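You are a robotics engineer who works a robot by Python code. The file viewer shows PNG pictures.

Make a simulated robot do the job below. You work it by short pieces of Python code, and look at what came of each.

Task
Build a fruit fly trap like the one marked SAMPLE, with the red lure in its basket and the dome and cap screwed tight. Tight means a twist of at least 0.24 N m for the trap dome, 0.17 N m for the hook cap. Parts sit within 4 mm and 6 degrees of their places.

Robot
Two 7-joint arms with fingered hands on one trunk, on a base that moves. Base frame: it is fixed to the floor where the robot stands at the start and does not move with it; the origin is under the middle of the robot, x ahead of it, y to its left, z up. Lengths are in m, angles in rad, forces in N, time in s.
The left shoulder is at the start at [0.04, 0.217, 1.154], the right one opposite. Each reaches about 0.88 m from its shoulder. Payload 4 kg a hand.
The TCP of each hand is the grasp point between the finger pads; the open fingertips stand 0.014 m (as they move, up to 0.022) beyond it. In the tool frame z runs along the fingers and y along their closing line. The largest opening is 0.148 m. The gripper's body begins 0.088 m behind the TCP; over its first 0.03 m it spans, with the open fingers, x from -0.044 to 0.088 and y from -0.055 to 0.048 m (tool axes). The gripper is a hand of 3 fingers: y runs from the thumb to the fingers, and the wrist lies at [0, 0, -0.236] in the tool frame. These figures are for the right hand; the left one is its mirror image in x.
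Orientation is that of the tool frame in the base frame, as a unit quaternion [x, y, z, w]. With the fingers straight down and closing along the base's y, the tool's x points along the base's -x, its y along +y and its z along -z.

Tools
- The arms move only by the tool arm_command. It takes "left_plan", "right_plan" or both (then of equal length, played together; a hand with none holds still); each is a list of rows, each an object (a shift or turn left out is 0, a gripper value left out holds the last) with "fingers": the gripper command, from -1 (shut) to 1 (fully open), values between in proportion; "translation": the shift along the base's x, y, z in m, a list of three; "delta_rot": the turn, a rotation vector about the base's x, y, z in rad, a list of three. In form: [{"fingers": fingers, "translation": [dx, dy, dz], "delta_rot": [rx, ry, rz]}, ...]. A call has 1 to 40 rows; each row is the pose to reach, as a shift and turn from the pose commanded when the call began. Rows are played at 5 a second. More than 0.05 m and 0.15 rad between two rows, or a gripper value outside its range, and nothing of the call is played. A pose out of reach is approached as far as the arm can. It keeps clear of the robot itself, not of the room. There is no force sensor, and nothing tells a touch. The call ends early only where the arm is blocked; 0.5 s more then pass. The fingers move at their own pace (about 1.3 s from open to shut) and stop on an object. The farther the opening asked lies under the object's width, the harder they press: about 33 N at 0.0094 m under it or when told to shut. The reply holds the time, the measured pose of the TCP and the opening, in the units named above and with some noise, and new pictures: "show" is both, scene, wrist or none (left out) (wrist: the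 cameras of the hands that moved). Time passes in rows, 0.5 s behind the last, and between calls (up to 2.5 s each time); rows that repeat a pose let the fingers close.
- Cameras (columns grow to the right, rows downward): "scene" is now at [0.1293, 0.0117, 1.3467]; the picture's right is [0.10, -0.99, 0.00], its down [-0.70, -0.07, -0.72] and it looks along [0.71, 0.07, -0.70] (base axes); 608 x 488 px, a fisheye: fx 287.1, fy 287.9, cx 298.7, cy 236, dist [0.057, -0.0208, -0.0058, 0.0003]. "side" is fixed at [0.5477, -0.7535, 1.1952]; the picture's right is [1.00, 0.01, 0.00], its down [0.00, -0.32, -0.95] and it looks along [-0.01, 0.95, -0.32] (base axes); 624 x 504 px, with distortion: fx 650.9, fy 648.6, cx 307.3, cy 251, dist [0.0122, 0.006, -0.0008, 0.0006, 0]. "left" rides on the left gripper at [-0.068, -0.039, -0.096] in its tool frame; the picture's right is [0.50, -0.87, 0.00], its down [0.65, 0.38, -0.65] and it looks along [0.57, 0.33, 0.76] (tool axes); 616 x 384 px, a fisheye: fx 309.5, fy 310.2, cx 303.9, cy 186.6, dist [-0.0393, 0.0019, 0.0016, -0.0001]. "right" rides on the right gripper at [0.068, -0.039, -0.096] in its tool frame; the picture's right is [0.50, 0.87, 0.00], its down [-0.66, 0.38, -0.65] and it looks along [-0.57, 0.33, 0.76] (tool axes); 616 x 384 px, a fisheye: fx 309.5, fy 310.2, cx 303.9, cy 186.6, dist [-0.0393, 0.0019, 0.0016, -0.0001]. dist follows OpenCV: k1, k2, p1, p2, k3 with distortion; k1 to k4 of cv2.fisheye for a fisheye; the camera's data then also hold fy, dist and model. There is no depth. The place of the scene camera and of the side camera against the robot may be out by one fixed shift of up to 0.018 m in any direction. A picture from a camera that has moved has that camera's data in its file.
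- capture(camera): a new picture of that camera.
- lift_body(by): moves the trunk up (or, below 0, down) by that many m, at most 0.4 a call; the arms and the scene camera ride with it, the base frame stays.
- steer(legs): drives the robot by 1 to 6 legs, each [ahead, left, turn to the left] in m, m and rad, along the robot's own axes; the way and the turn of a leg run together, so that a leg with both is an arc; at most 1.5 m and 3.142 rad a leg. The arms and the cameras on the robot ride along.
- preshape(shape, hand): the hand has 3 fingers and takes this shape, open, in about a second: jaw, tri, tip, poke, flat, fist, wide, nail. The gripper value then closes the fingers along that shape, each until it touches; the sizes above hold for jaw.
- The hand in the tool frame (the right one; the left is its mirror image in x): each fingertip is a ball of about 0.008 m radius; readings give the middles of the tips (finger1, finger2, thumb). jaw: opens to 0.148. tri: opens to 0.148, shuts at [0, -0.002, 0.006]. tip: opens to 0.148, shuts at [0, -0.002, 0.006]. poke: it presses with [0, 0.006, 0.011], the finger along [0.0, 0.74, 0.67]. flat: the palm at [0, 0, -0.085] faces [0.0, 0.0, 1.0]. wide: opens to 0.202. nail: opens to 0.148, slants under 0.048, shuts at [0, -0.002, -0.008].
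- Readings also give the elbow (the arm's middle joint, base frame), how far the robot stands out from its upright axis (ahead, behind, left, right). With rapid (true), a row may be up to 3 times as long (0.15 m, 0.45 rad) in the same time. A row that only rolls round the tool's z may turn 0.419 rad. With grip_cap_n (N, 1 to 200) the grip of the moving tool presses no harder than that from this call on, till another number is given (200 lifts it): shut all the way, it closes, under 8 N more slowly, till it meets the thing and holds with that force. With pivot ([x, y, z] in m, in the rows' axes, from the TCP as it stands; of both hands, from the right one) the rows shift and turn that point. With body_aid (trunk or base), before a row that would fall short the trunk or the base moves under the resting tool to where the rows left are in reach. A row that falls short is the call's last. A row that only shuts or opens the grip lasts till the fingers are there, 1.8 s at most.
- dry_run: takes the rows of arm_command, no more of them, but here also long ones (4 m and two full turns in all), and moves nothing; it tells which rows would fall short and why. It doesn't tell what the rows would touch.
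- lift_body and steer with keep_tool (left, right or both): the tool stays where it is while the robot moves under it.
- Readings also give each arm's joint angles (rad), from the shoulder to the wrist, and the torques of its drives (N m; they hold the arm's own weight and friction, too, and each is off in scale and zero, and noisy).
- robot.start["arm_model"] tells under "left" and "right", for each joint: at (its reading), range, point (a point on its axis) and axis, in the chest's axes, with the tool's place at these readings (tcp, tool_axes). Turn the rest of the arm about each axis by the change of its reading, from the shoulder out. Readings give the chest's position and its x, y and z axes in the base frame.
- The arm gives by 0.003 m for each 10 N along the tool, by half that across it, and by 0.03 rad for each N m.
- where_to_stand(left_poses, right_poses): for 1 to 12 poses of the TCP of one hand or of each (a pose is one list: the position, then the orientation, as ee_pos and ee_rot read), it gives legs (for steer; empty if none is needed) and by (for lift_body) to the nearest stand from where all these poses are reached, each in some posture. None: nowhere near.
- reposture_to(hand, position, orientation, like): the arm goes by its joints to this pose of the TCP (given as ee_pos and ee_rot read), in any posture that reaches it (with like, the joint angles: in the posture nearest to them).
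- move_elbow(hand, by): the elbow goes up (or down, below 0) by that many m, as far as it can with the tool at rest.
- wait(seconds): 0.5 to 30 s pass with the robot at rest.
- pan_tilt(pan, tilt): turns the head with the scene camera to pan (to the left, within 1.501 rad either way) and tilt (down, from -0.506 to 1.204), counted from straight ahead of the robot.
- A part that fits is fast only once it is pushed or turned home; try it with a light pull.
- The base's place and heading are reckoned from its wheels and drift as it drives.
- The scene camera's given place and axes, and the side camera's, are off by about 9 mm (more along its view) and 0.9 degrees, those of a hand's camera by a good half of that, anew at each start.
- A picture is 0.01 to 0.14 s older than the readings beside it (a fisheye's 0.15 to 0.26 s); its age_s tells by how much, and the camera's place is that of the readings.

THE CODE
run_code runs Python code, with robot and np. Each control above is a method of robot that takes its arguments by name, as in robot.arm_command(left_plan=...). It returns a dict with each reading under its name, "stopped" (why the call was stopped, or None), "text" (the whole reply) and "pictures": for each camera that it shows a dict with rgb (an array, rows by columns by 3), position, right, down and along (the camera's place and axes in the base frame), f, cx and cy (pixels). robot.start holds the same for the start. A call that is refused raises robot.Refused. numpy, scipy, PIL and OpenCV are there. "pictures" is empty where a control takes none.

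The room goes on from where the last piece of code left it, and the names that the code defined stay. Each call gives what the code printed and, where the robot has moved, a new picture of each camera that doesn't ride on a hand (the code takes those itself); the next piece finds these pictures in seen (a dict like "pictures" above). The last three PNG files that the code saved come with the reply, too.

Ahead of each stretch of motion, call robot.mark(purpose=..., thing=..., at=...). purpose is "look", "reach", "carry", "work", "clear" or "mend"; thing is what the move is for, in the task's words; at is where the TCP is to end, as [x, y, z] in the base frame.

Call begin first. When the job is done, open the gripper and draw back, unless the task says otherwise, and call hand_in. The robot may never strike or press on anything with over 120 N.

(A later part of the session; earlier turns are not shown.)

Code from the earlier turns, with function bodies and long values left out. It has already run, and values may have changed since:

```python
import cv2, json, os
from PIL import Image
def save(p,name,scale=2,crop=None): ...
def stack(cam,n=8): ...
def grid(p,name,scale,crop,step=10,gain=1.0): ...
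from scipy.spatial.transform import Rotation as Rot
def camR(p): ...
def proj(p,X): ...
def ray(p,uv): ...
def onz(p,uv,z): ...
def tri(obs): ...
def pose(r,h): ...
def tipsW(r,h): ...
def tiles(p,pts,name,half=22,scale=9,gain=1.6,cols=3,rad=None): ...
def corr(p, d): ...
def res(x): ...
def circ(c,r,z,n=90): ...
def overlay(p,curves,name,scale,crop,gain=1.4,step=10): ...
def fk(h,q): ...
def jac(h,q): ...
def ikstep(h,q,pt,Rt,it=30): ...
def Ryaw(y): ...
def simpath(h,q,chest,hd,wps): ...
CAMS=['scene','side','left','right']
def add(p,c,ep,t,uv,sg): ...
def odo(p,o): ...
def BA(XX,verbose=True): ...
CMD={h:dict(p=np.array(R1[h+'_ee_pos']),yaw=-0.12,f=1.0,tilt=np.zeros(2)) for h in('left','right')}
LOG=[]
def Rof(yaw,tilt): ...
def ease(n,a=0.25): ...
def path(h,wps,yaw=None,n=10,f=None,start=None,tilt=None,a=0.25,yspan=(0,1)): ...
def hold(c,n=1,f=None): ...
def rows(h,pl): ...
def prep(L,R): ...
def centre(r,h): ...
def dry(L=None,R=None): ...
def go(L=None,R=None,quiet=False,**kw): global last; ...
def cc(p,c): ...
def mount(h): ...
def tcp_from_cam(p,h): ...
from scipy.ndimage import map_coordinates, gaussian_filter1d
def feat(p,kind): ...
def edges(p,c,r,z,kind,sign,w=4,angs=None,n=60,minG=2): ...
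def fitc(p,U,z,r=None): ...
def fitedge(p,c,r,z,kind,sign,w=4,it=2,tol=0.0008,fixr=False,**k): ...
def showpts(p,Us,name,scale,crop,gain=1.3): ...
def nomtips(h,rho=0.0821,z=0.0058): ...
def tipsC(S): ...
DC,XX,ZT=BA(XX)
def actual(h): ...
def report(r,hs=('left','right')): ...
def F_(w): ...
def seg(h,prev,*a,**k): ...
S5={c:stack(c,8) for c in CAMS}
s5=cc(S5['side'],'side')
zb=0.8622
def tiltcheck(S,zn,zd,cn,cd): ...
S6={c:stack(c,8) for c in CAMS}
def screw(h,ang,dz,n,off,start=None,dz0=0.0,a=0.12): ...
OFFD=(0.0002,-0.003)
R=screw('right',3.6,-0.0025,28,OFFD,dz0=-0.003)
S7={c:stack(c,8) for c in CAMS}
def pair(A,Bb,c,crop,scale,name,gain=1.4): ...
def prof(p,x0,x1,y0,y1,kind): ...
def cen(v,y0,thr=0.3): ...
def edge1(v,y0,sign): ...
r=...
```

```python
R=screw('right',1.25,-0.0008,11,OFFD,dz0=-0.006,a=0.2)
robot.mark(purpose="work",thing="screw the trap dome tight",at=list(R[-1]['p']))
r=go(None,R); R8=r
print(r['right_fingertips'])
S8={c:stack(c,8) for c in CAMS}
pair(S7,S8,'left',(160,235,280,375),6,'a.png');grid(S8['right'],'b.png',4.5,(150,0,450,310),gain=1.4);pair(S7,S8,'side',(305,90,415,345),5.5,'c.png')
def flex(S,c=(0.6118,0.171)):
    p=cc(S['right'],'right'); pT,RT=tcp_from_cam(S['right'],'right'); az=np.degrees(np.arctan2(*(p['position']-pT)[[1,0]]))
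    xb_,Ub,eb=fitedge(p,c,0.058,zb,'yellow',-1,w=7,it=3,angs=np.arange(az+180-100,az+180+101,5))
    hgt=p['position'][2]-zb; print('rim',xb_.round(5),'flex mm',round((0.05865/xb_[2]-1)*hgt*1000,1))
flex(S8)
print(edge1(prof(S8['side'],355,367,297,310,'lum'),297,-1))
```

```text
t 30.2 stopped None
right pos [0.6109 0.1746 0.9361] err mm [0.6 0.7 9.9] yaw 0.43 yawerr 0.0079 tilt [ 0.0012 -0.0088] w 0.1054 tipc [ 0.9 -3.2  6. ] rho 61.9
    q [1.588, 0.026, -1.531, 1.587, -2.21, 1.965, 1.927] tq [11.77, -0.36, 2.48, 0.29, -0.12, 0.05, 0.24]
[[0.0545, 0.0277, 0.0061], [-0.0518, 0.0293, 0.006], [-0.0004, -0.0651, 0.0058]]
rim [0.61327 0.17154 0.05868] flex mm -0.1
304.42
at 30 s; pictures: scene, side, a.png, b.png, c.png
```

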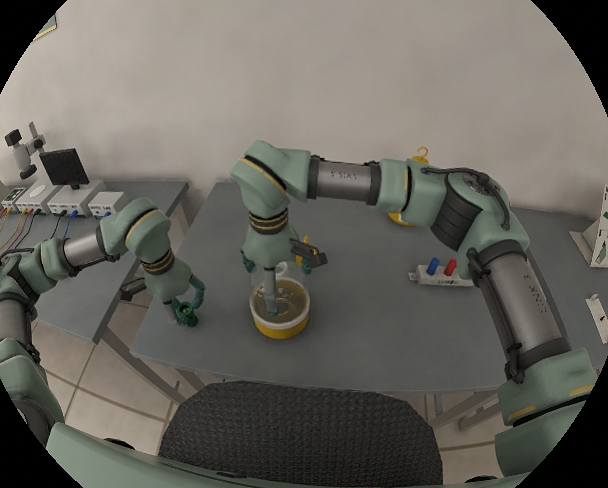

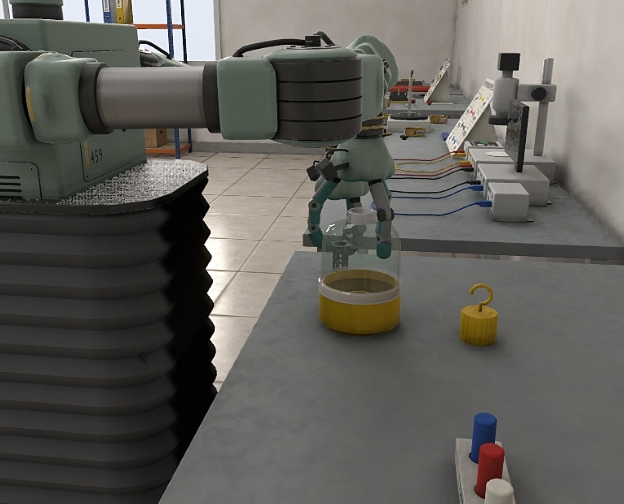

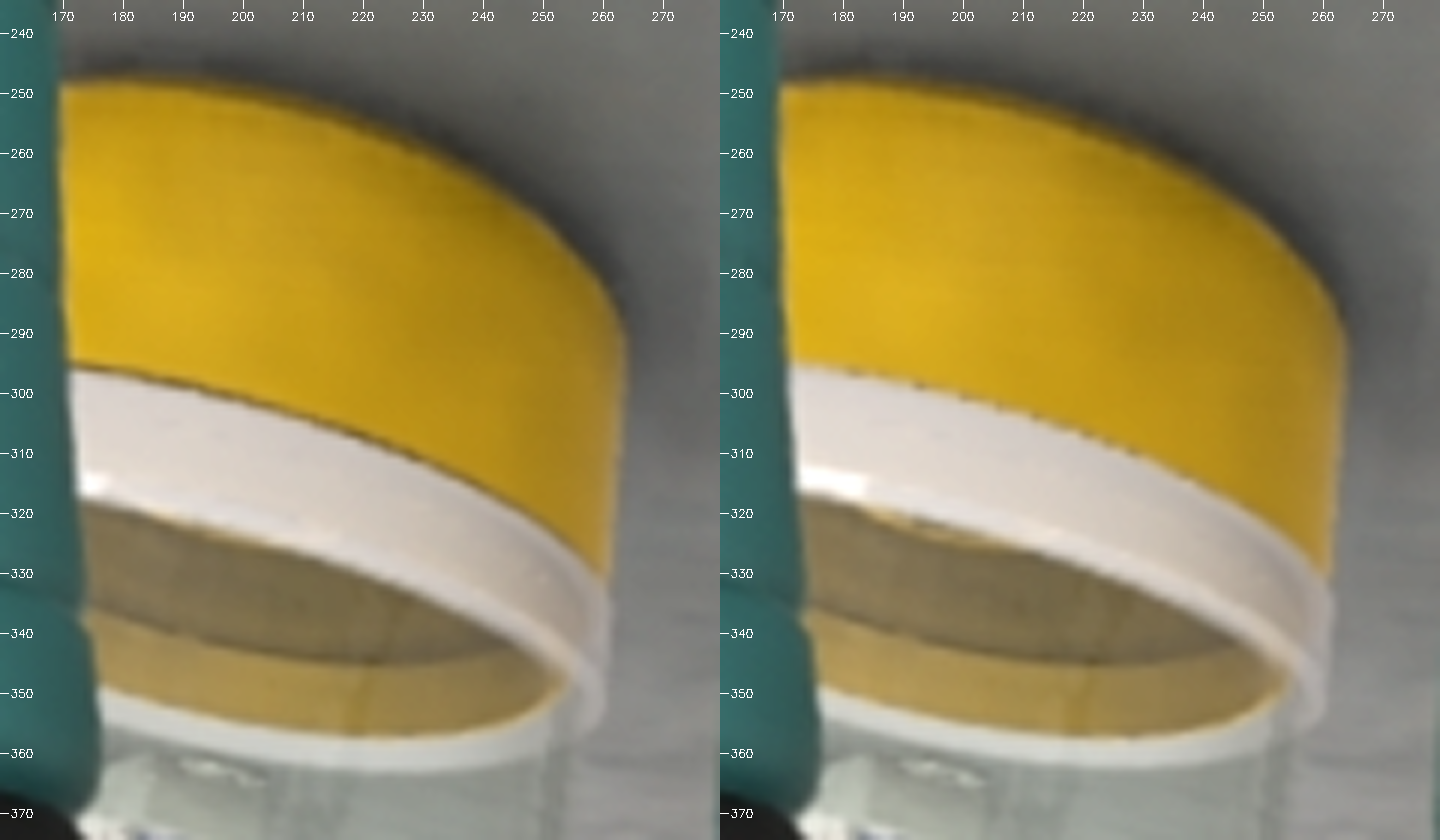

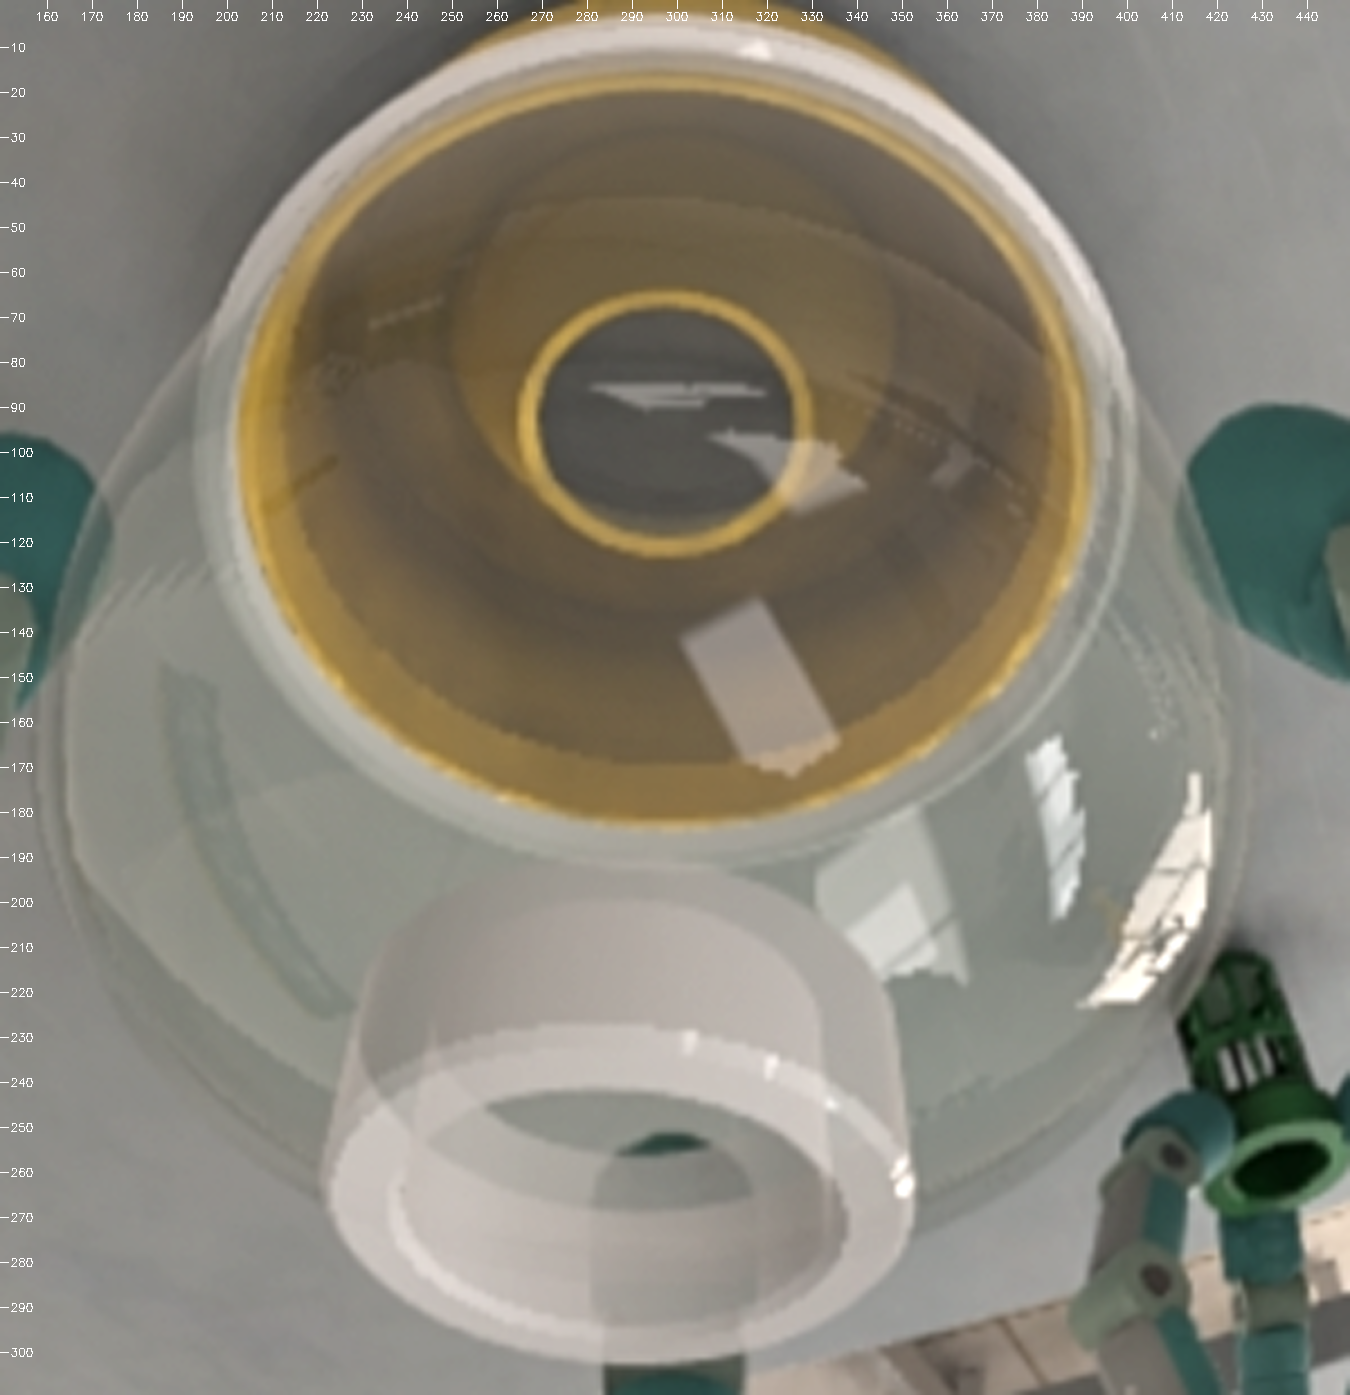

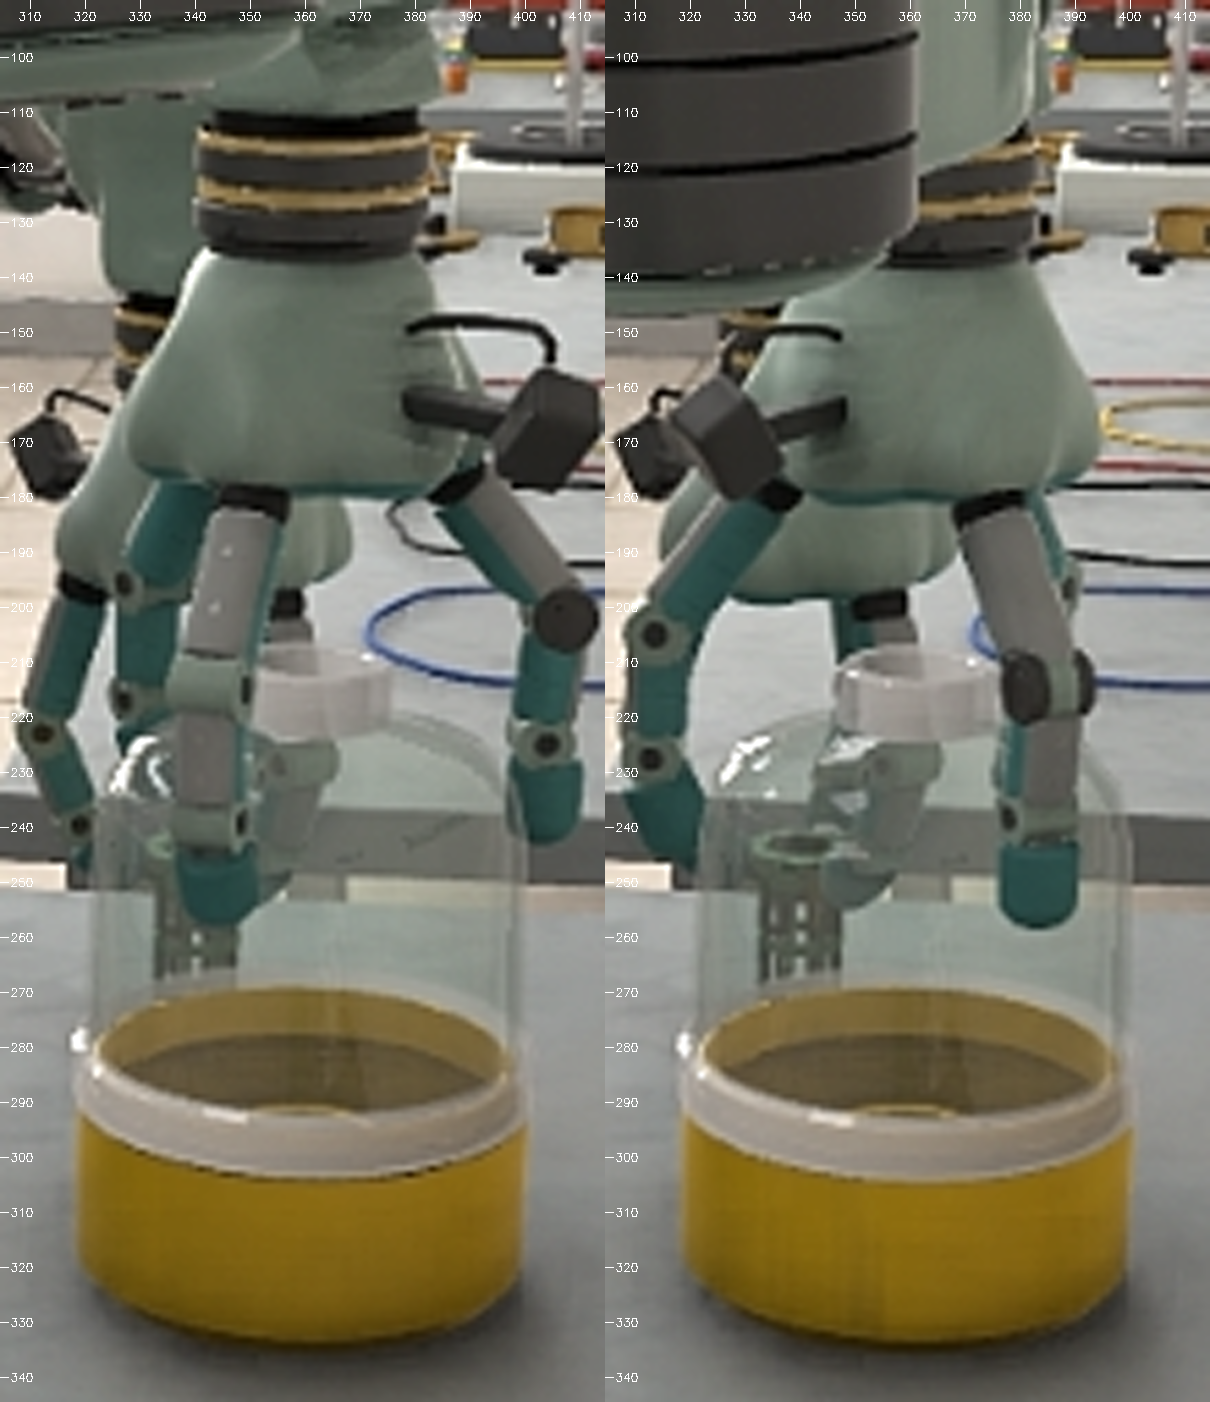

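```python
from scipy.ndimage import gaussian_filter
def unwrap(p,c,r,z0,z1,a0,a1,sa=0.25,sz=0.0004):
    A=np.radians(np.arange(a0,a1,sa)); Z=np.arange(z1,z0,-sz)
    P=np.stack([c[0]+r*np.cos(A)[None]+0*Z[:,None],c[1]+r*np.sin(A)[None]+0*Z[:,None],Z[:,None]+0*A[None]],-1)
    u=proj(p,P.reshape(-1,3)).reshape(len(Z),len(A),2)
    return map_coordinates(p['rgb'].astype(float)[...,:2].mean(2),[u[...,1],u[...,0]],order=3)
def enh(m,s=25,g=25): return np.clip(128+g*(m-gaussian_filter(m,s)),0,255).astype(np.uint8)
S8b={c:stack(c,24) for c in ('side','left','scene')}
rowsI=[]
for S in (S5,S6,S7,S8b):
    a_=enh(unwrap(cc(S['side'],'side'),(0.6118,0.171),0.061,0.806,0.846,-170,-15))
    b_=enh(unwrap(cc(S['left'],'left'),(0.6118,0.171),0.061,0.806,0.846,35,180))
    rowsI.append(np.pad(np.hstack([a_,np.zeros((a_.shape[0],10),np.uint8),b_]),((0,8),(0,0))))
Image.fromarray(cv2.resize(np.vstack(rowsI),None,fx=1.25,fy=1.6)).save('a.png')
```

```text
at 30 s; pictures: a.png
```

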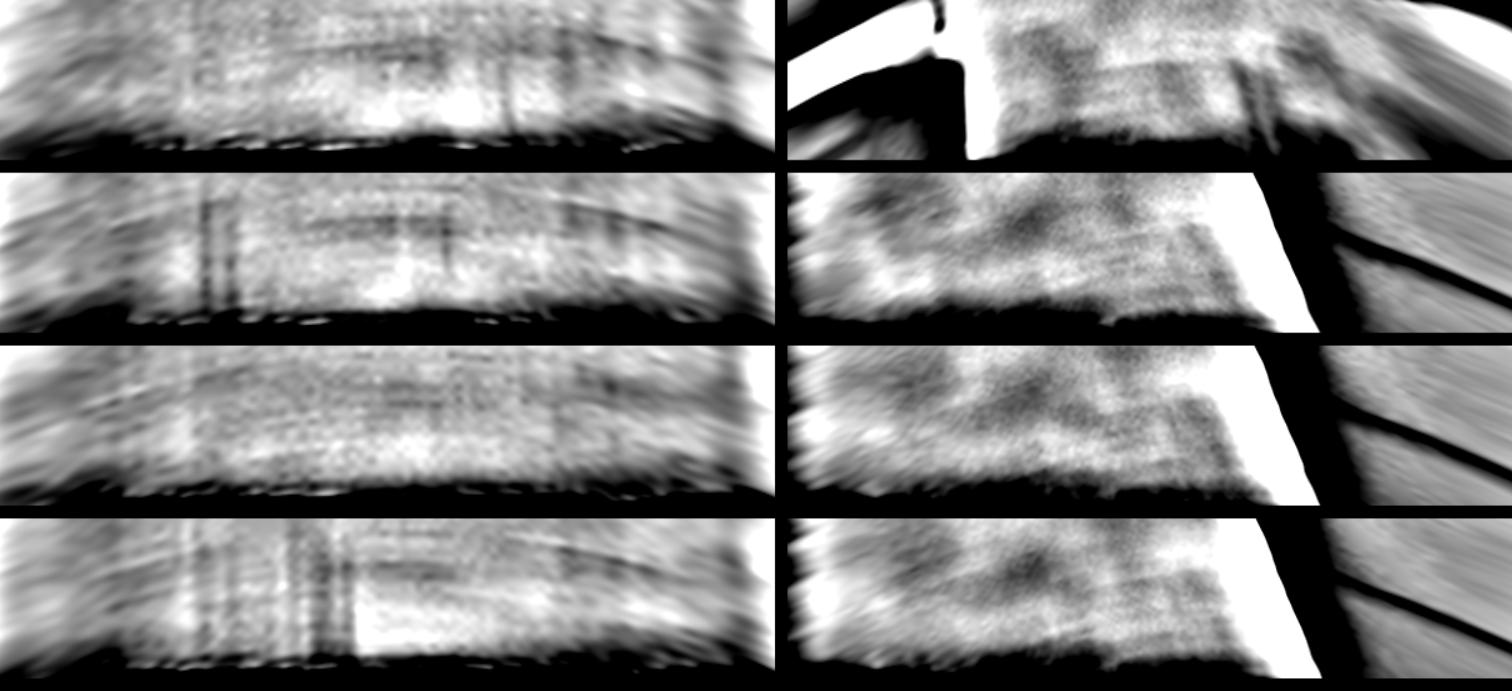

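```python
R=screw('right',0.3,-0.0002,4,OFFD,dz0=0,a=0.2)
robot.mark(purpose="work",thing="screw the trap dome tight",at=list(R[-1]['p']))
r=go(None,R); R9=r
print(r['right_fingertips'],r['right_ee_rot'],r['right_ee_pos'])
S9={c:stack(c,20 if c in('left','side') else 6) for c in CAMS}
def texrows(Ss,name,c=(0.6118,0.171)):
    rowsI=[]
    for S in Ss:
        a_=enh(unwrap(cc(S['side'],'side'),c,0.061,0.806,0.846,-170,-15))
        b_=enh(unwrap(cc(S['left'],'left'),c,0.061,0.806,0.846,35,130))
        rowsI.append(np.pad(np.hstack([a_,np.zeros((a_.shape[0],10),np.uint8),b_]),((0,8),(0,0))))
    Image.fromarray(cv2.resize(np.vstack(rowsI),None,fx=1.5,fy=1.8)).save(name)
texrows((S7,S8b,S9),'a.png'); pair(S8,S9,'right',(130,0,470,310),2.3,'b.png')
print(edge1(prof(S9['side'],355,367,297,310,'lum'),297,-1))
```

```text
t 31.3 stopped None
right pos [0.612  0.1749 0.9338] err mm [0.8 0.8 7.8] yaw 0.13 yawerr 0.0117 tilt [-0.0031 -0.0127] w 0.1055 tipc [ 0.2 -3.9  5.9] rho 61.3
    q [1.564, 0.021, -1.501, 1.581, -2.26, 2.012, 2.197] tq [12.22, 0.63, 2.9, -0.63, -0.16, 0.17, 0.18]
[[0.0526, 0.0278, 0.0057], [-0.0524, 0.0276, 0.0061], [-0.0004, -0.0651, 0.0058]] [-0.071, 0.997, -0.003, 0.005] [0.6113, 0.1746, 0.9335]
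304.28
at 31 s; pictures: scene, side, a.png, b.png
```

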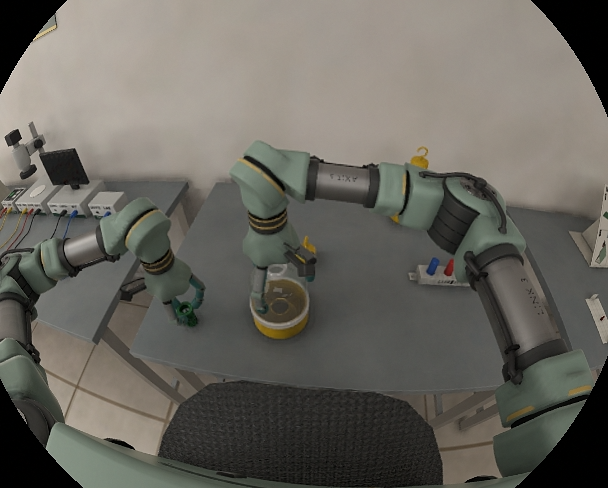

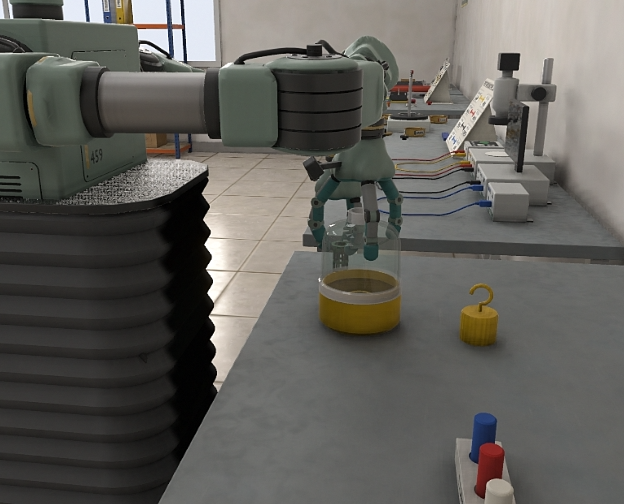

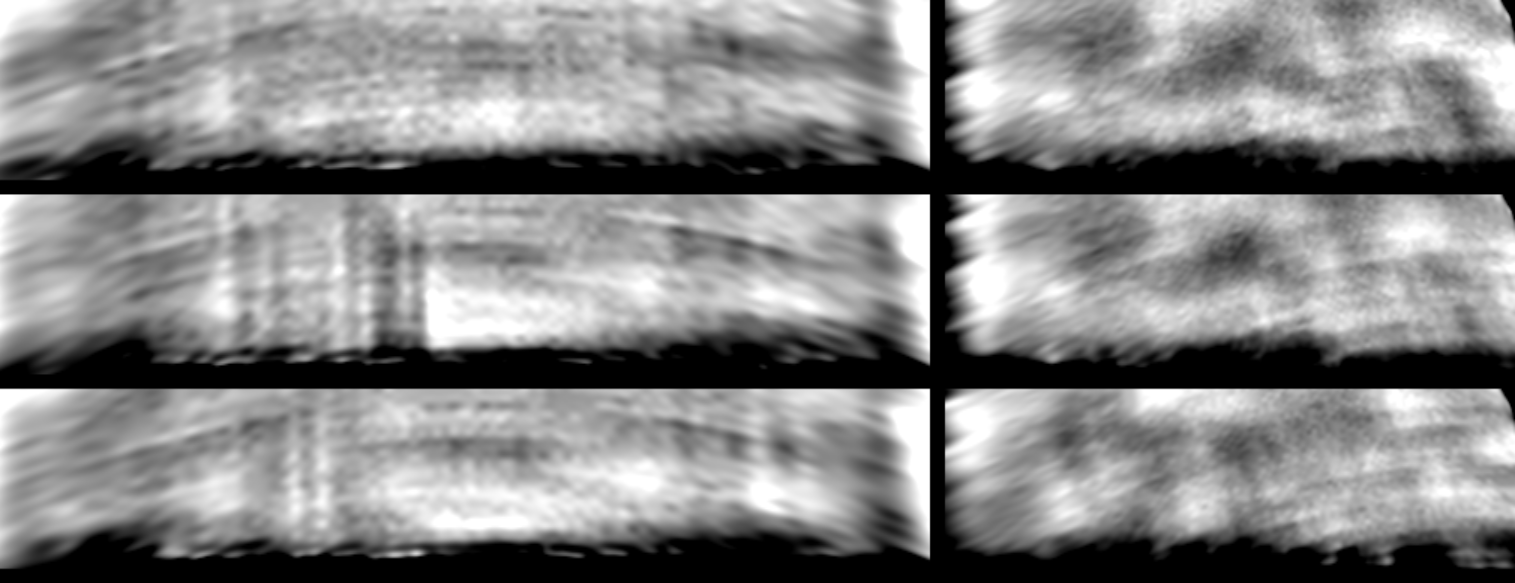

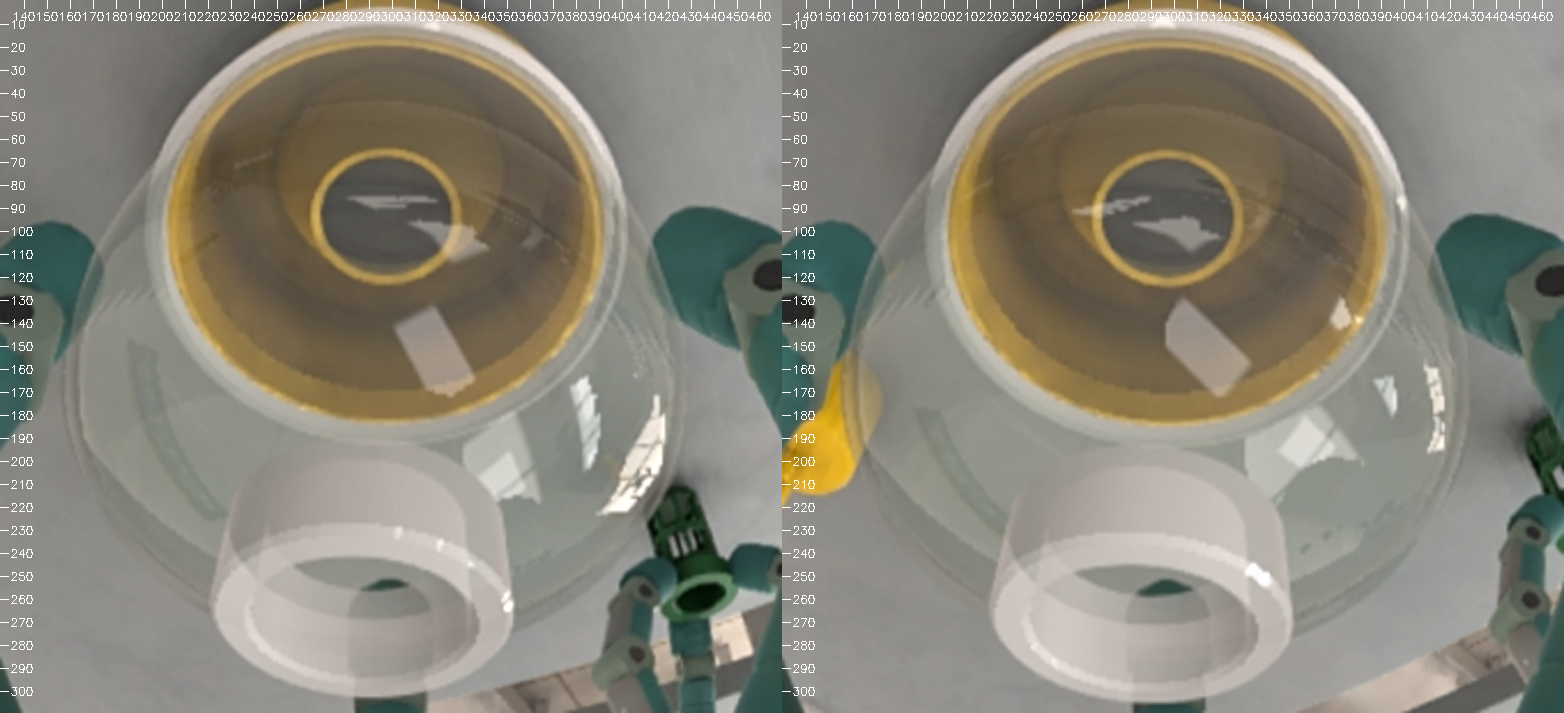

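```python
c=dict(CMD['right'],f=F_(0.090))
R=path('right',[c['p']+[0,0,-0.0095]],n=3,start=c,a=0.2)
R+=screw('right',0.33,-0.0002,5,OFFD,start=R[-1],a=0.2)
robot.mark(purpose="work",thing="screw the trap dome tight",at=list(R[-1]['p']))
r=go(None,R); R10=r
print(r['right_fingertips'],r['right_ee_rot'],r['right_ee_pos'])
S10={c:stack(c,20 if c in('left','side') else 6) for c in CAMS}
texrows((S8b,S9,S10),'a.png'); pair(S9,S10,'right',(130,0,470,330),2.3,'b.png'); pair(S9,S10,'side',(305,130,415,345),6,'c.png')
print(edge1(prof(S10['side'],355,367,297,310,'lum'),297,-1))
```

```text
t 33.2 stopped None
right pos [0.6128 0.1753 0.9327] err mm [ 0.7  1.3 16.4] yaw -0.2 yawerr 0.0181 tilt [-0.0035 -0.0067] w 0.1013 tipc [ 1.8 -3.3  5.8] rho 60.7
    q [1.532, 0.016, -1.468, 1.564, -2.316, 2.065, 2.478] tq [5.46, -0.49, -2.17, -0.43, 0.19, 0.24, 0.55]
[[0.0543, 0.0271, 0.0052], [-0.0494, 0.0293, 0.0059], [-0.0003, -0.0639, 0.0062]] [0.09, 0.996, -0.002, 0.003] [0.6128, 0.1756, 0.9318]
304.52
at 33 s; pictures: scene, side, a.png, b.png, c.png
```

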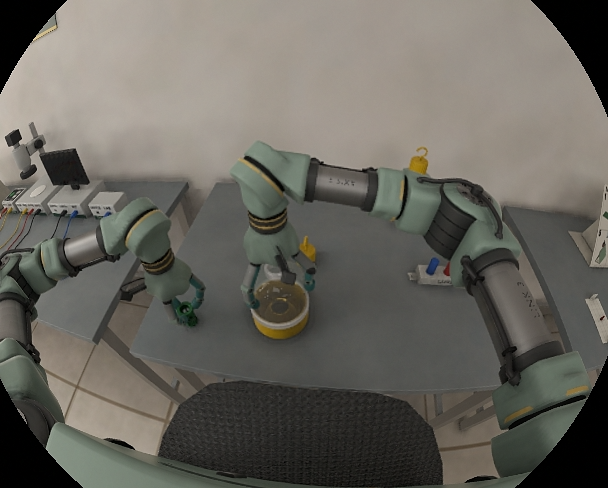

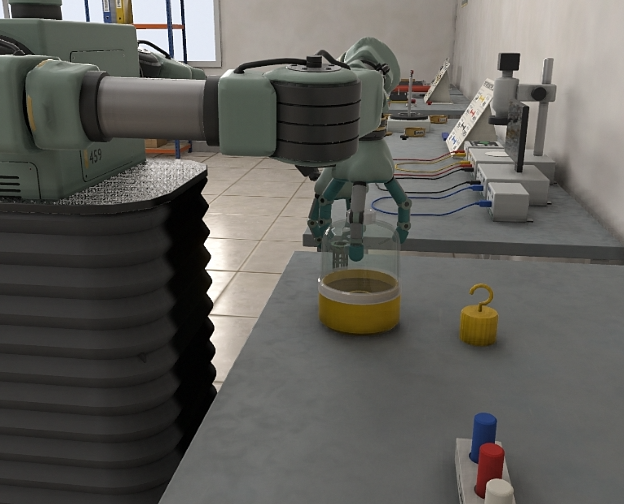

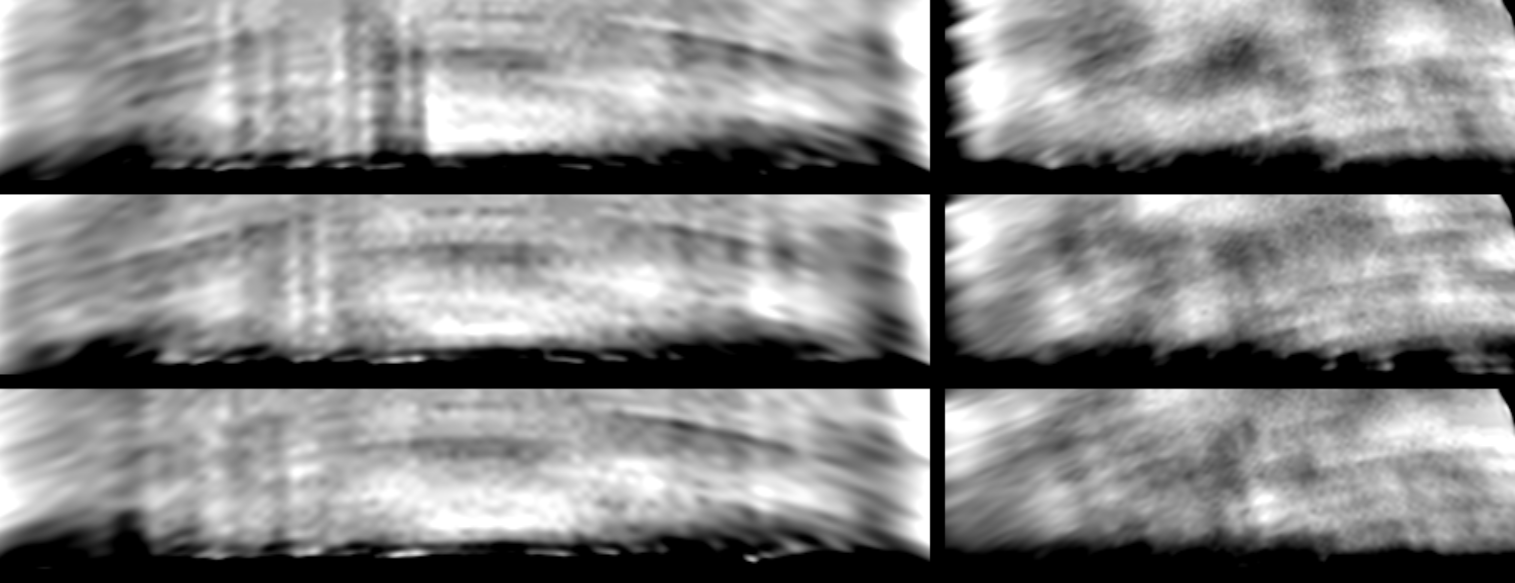

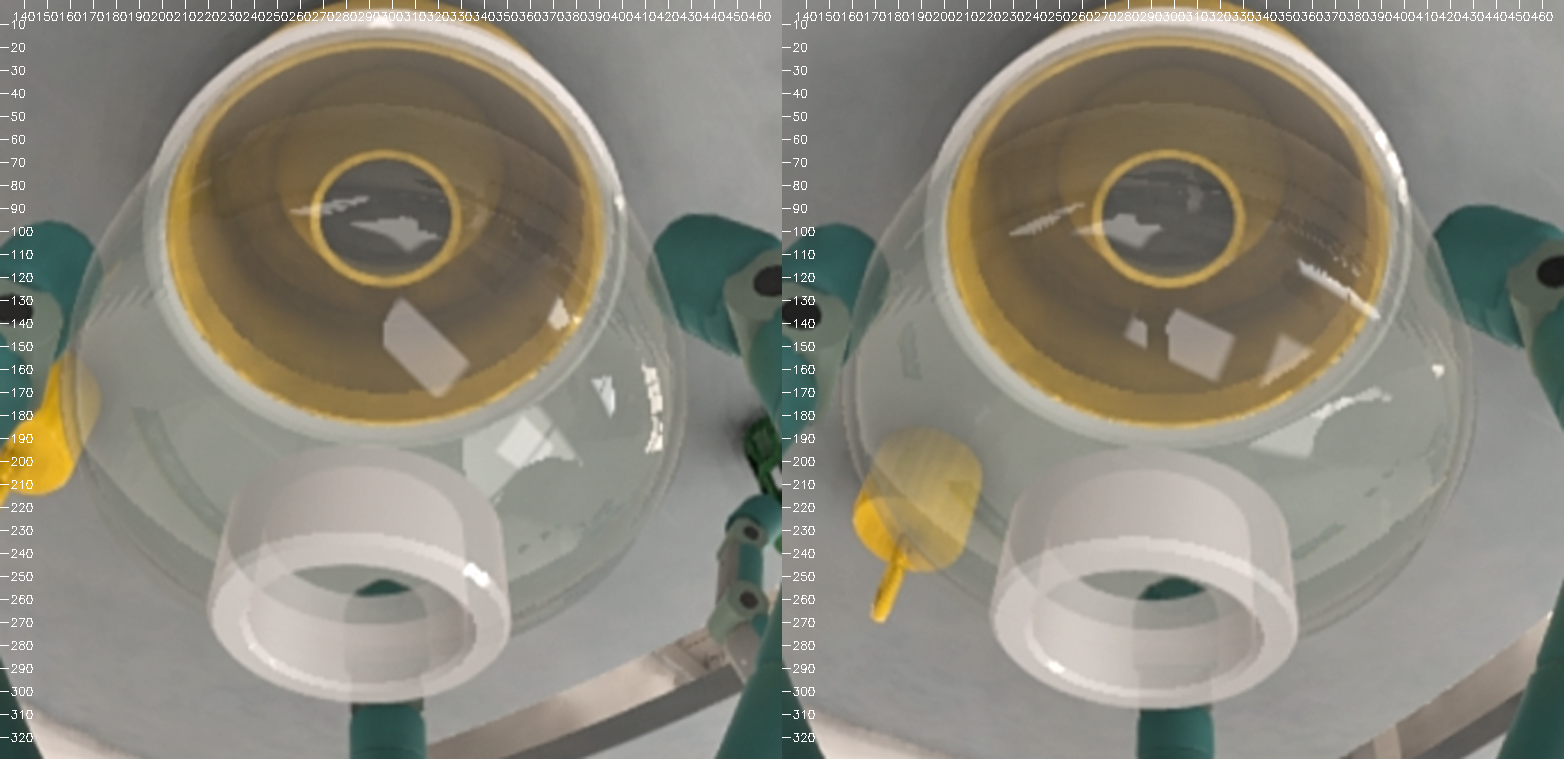

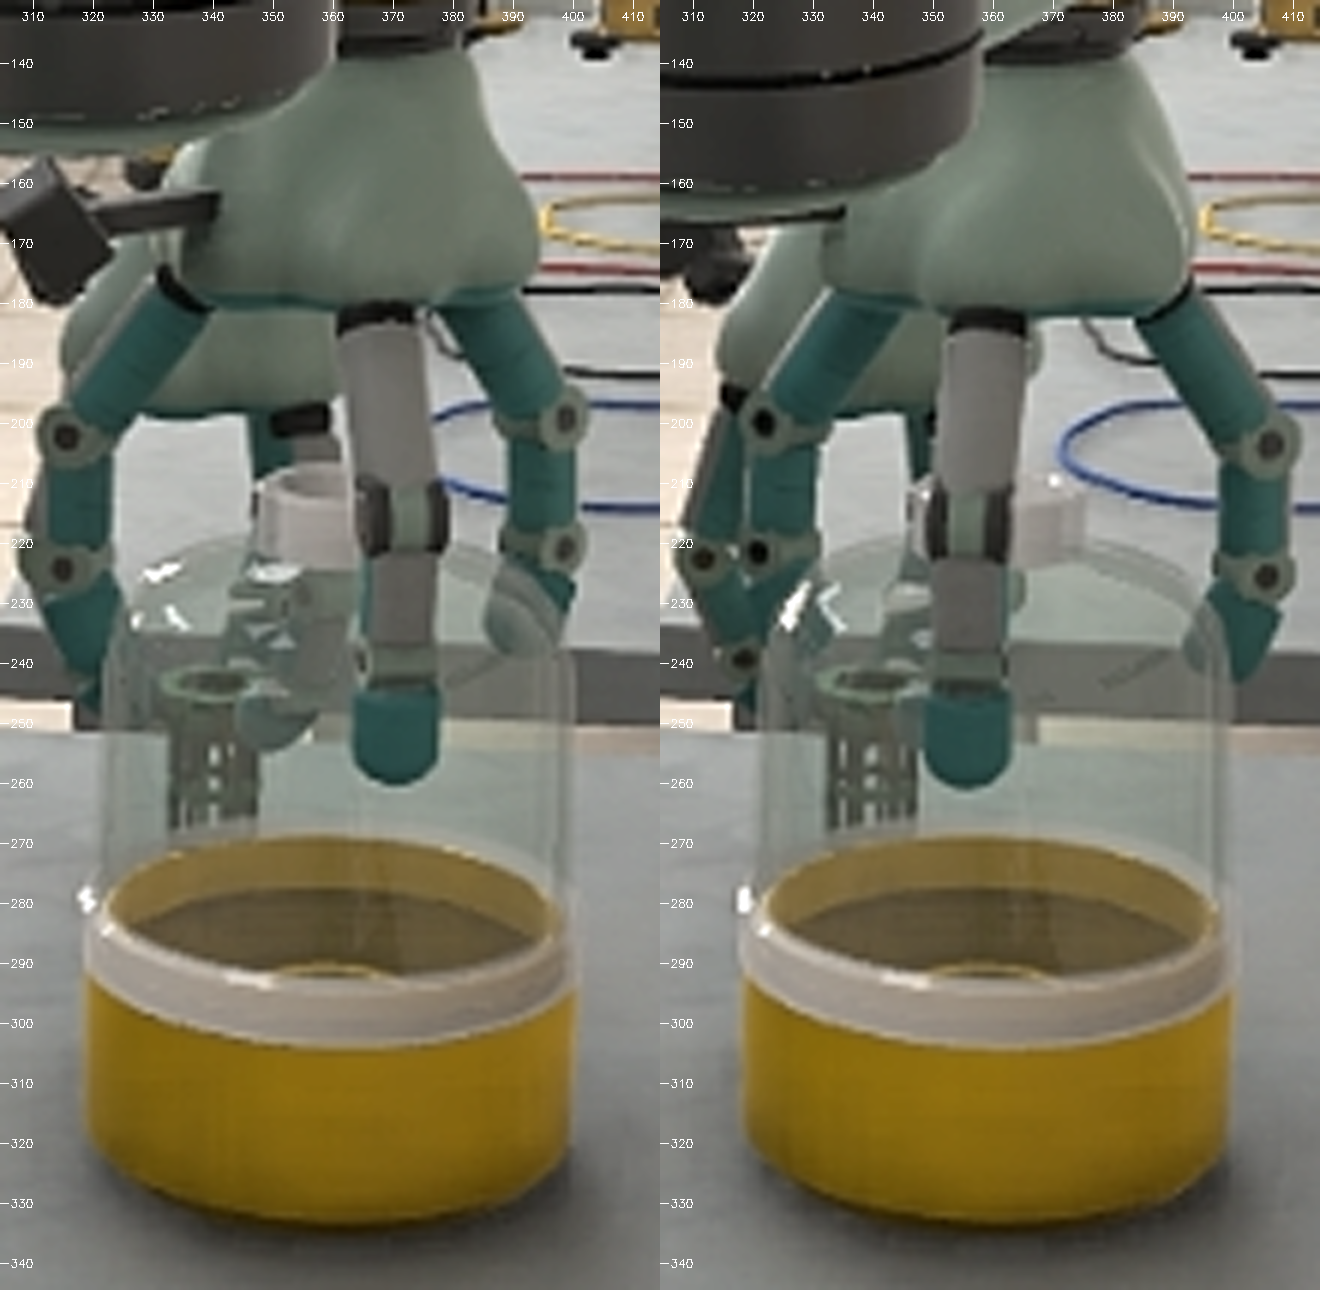

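```python
c=CMD['right']
R=path('right',[[c['p'][0]+0.0005,c['p'][1]+0.0008,0.9395]],yaw=c['yaw']+0.015,n=4,a=0.2,yspan=(0,0.5))
robot.mark(purpose="work",thing="light pull on the trap dome",at=list(R[-1]['p']))
r=go(None,R); R11=r
S11={c:stack(c,6) for c in CAMS}
pair(S10,S11,'side',(305,195,415,345),6,'a.png'); pair(S10,S11,'left',(160,225,280,375),6,'b.png')
```

```text
t 34.5 stopped None
right pos [0.6129 0.1749 0.9417] err mm [0.2 0.1 2.2] yaw -0.185 yawerr -0.0016 tilt [-0.011  -0.0005] w 0.1016 tipc [ 0.7 -3.5  5.9] rho 60.5
    q [1.546, 0.012, -1.449, 1.566, -2.318, 2.101, 2.468] tq [18.82, -0.49, 6.36, 0.21, 0.02, -0.02, -0.11]
at 35 s; pictures: scene, side, a.png, b.png
```

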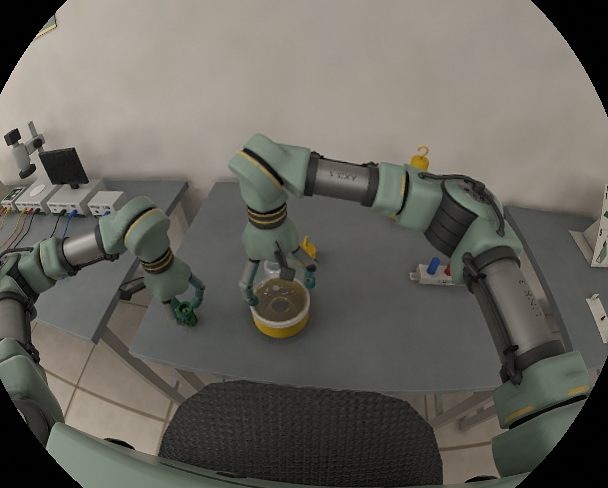

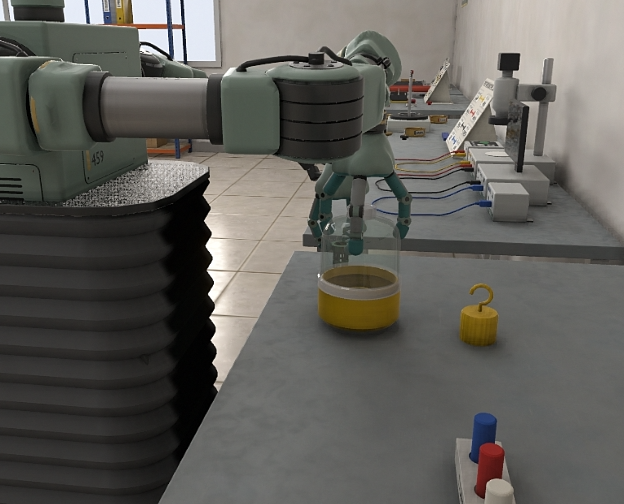

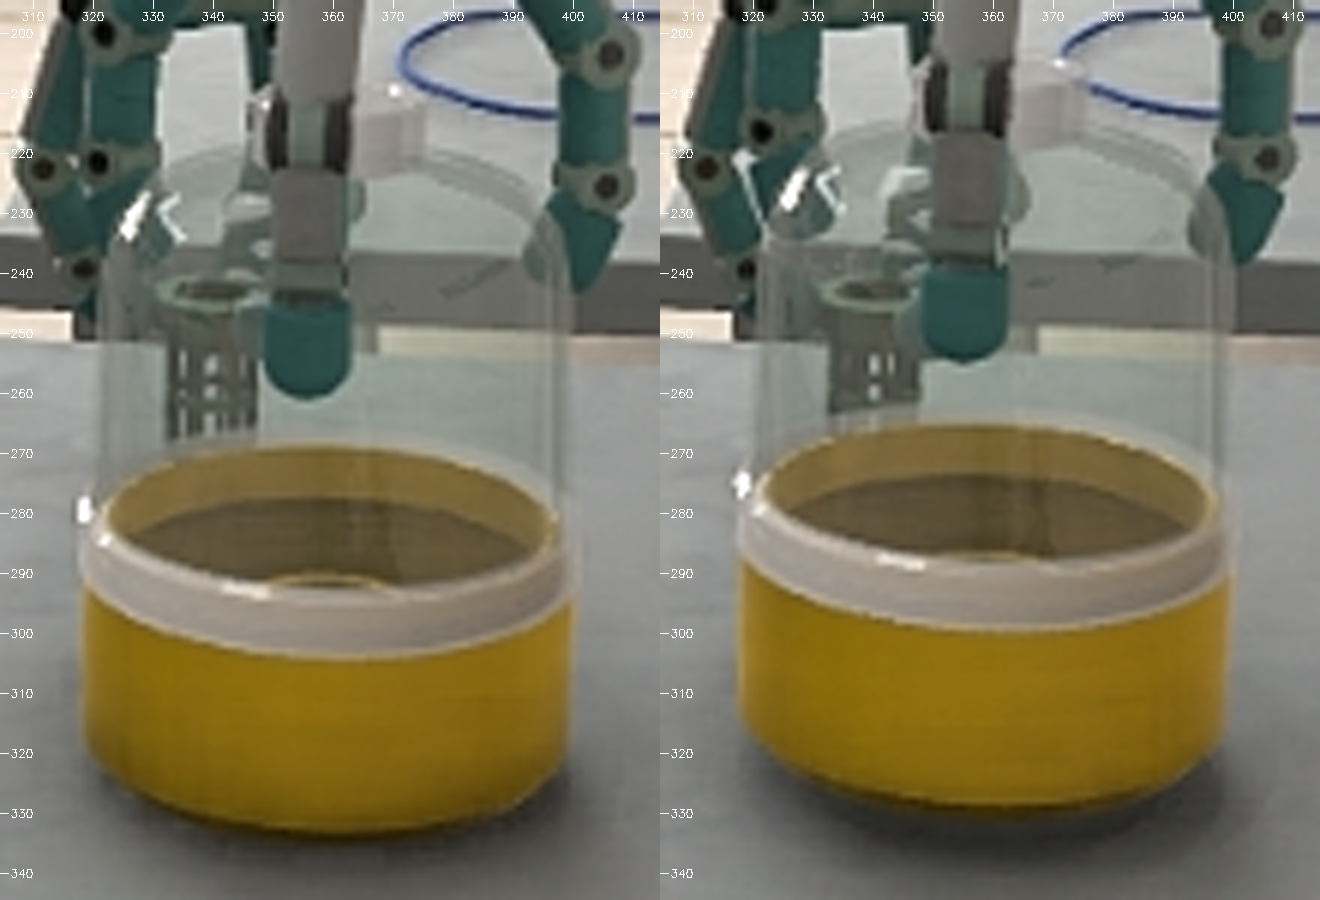

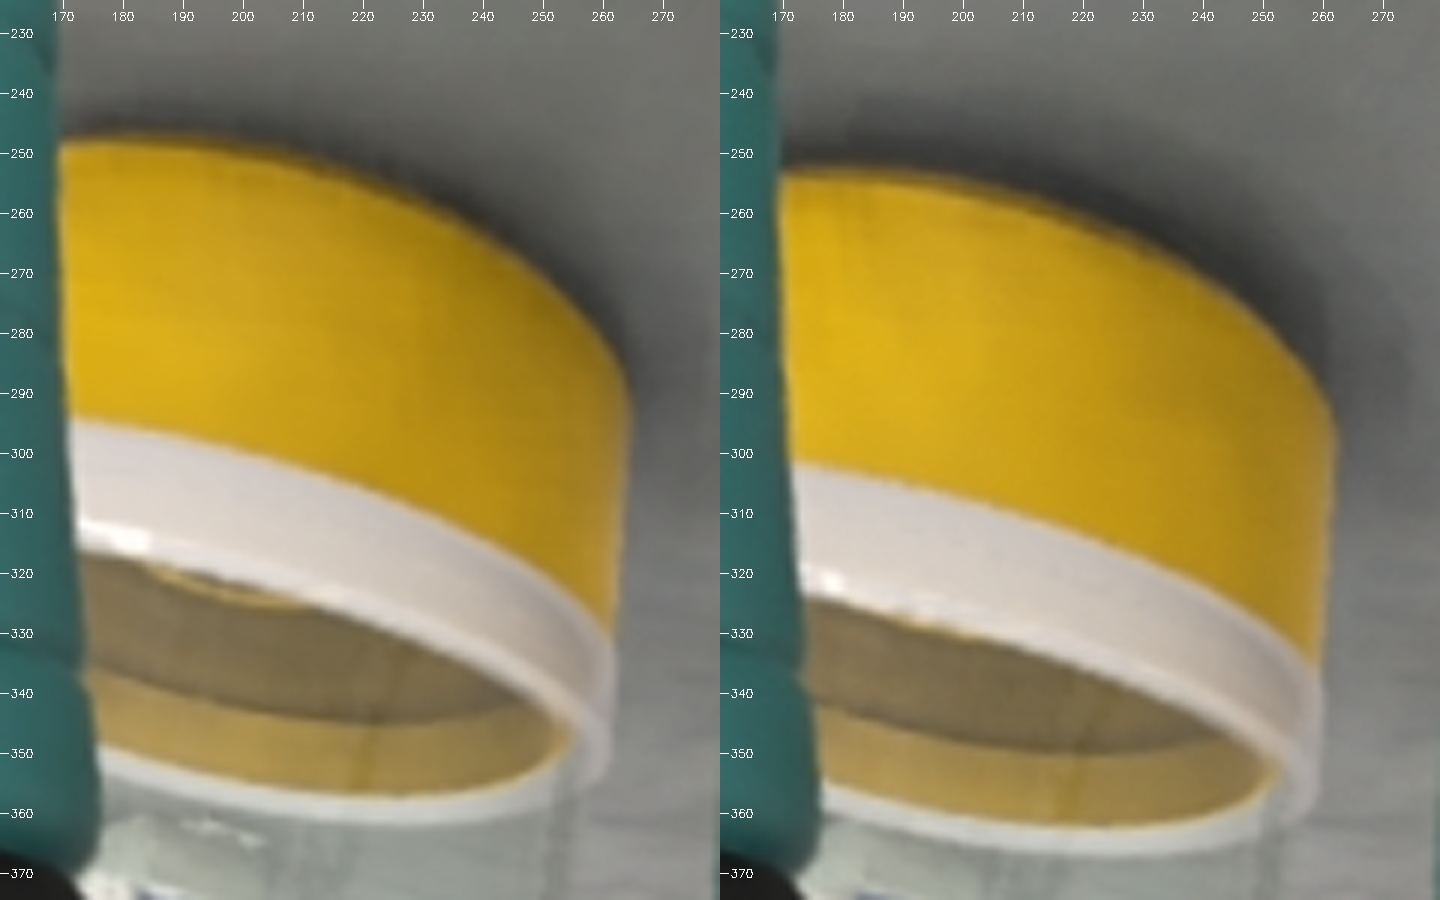

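```python
c=CMD['right']; LU=XX['red']; N=np.array([0.6117,0.172])
R=path('right',[[c['p'][0],c['p'][1],0.9325]],n=3,a=0.2)
R+=hold(R[-1],1,1.0)
R+=seg('right',R,[[c['p'][0],c['p'][1]-0.002,0.975],[0.620,0.135,1.012],[0.645,0.0,1.012],[0.690,-0.22,0.955],[LU[0],LU[1],0.905]],yaw=0.40,n=19,tilt=(0,0),yspan=(0.2,0.95))
for i in range(13,len(R)): R[i]['f']=F_(0.046)
L=hold(CMD['left'],8)
L+=seg('left',L,[[0.590,0.378,0.90],[0.595,0.335,1.0],[0.606,0.23,1.054],[N[0],N[1]+0.005,1.049],[N[0],N[1],1.043]],yaw=3.0,n=16,yspan=(0.15,0.9))
pl=prep(L,R); print('min gap',min(np.linalg.norm((a['p']-b['p'])[:2]) for a,b in zip(pl['left'],pl['right'])))
dry(L,R)
robot.mark(purpose="carry",thing="basket to the dome's neck; right hand lets go and goes to the red lure",at=[N[0],N[1],1.043])
r=go(L,R); R12=r
print(r['left_fingertips'],r['right_fingertips'])
S12={c:stack(c,8) for c in CAMS}
grid(S12['left'],'a.png',5,(170,20,440,260),gain=1.4);grid(S12['right'],'b.png',3.5,(100,20,510,300),gain=1.4);grid(S12['side'],'c.png',9,(315,130,410,260),gain=1.3)
```

```text
min gap 0.2061259261823741
every row is in reach
left fingertips at the last pose, as now bent (base frame): [[0.59, 0.163, 1.038], [0.63, 0.157, 1.038], [0.615, 0.194, 1.038]]
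right fingertips at the last pose, as now bent (base frame): [[0.639, -0.25, 0.9], [0.734, -0.209, 0.9], [0.723, -0.314, 0.9]]
t 41.8 stopped None
left pos [0.6114 0.1716 1.0448] err mm [-0.3 -0.4  1.8] yaw 3.0 yawerr -0.0049 tilt [-0.0021  0.0006] w 0.0346 tipc [0.8 0.4 4.8] rho 22.5
    q [1.642, 0.419, -1.243, 1.848, -2.334, 2.423, 2.086] tq [12.38, -0.24, 6.08, -0.19, 0.1, -0.08, -0.09]
right pos [ 0.6975 -0.2543  0.906 ] err mm [-0.7  0.6  1. ] yaw 0.4 yawerr -0.0002 tilt [0.002  0.0015] w 0.0464 tipc [ 0.1 -0.1  5.6] rho 30.7
    q [1.59, 0.764, -1.641, 1.302, -2.124, 1.838, 1.005] tq [18.64, -0.72, 6.33, -0.27, -0.06, -0.01, -0.06]
[[-0.0191, 0.0109, 0.0048], [0.0205, 0.0113, 0.0054], [-0.0007, -0.022, 0.0043]] [[0.0269, 0.015, 0.0055], [-0.0264, 0.0154, 0.0054], [0.0002, -0.0308, 0.006]]
at 42 s; pictures: scene, side, a.png, b.png, c.png
```

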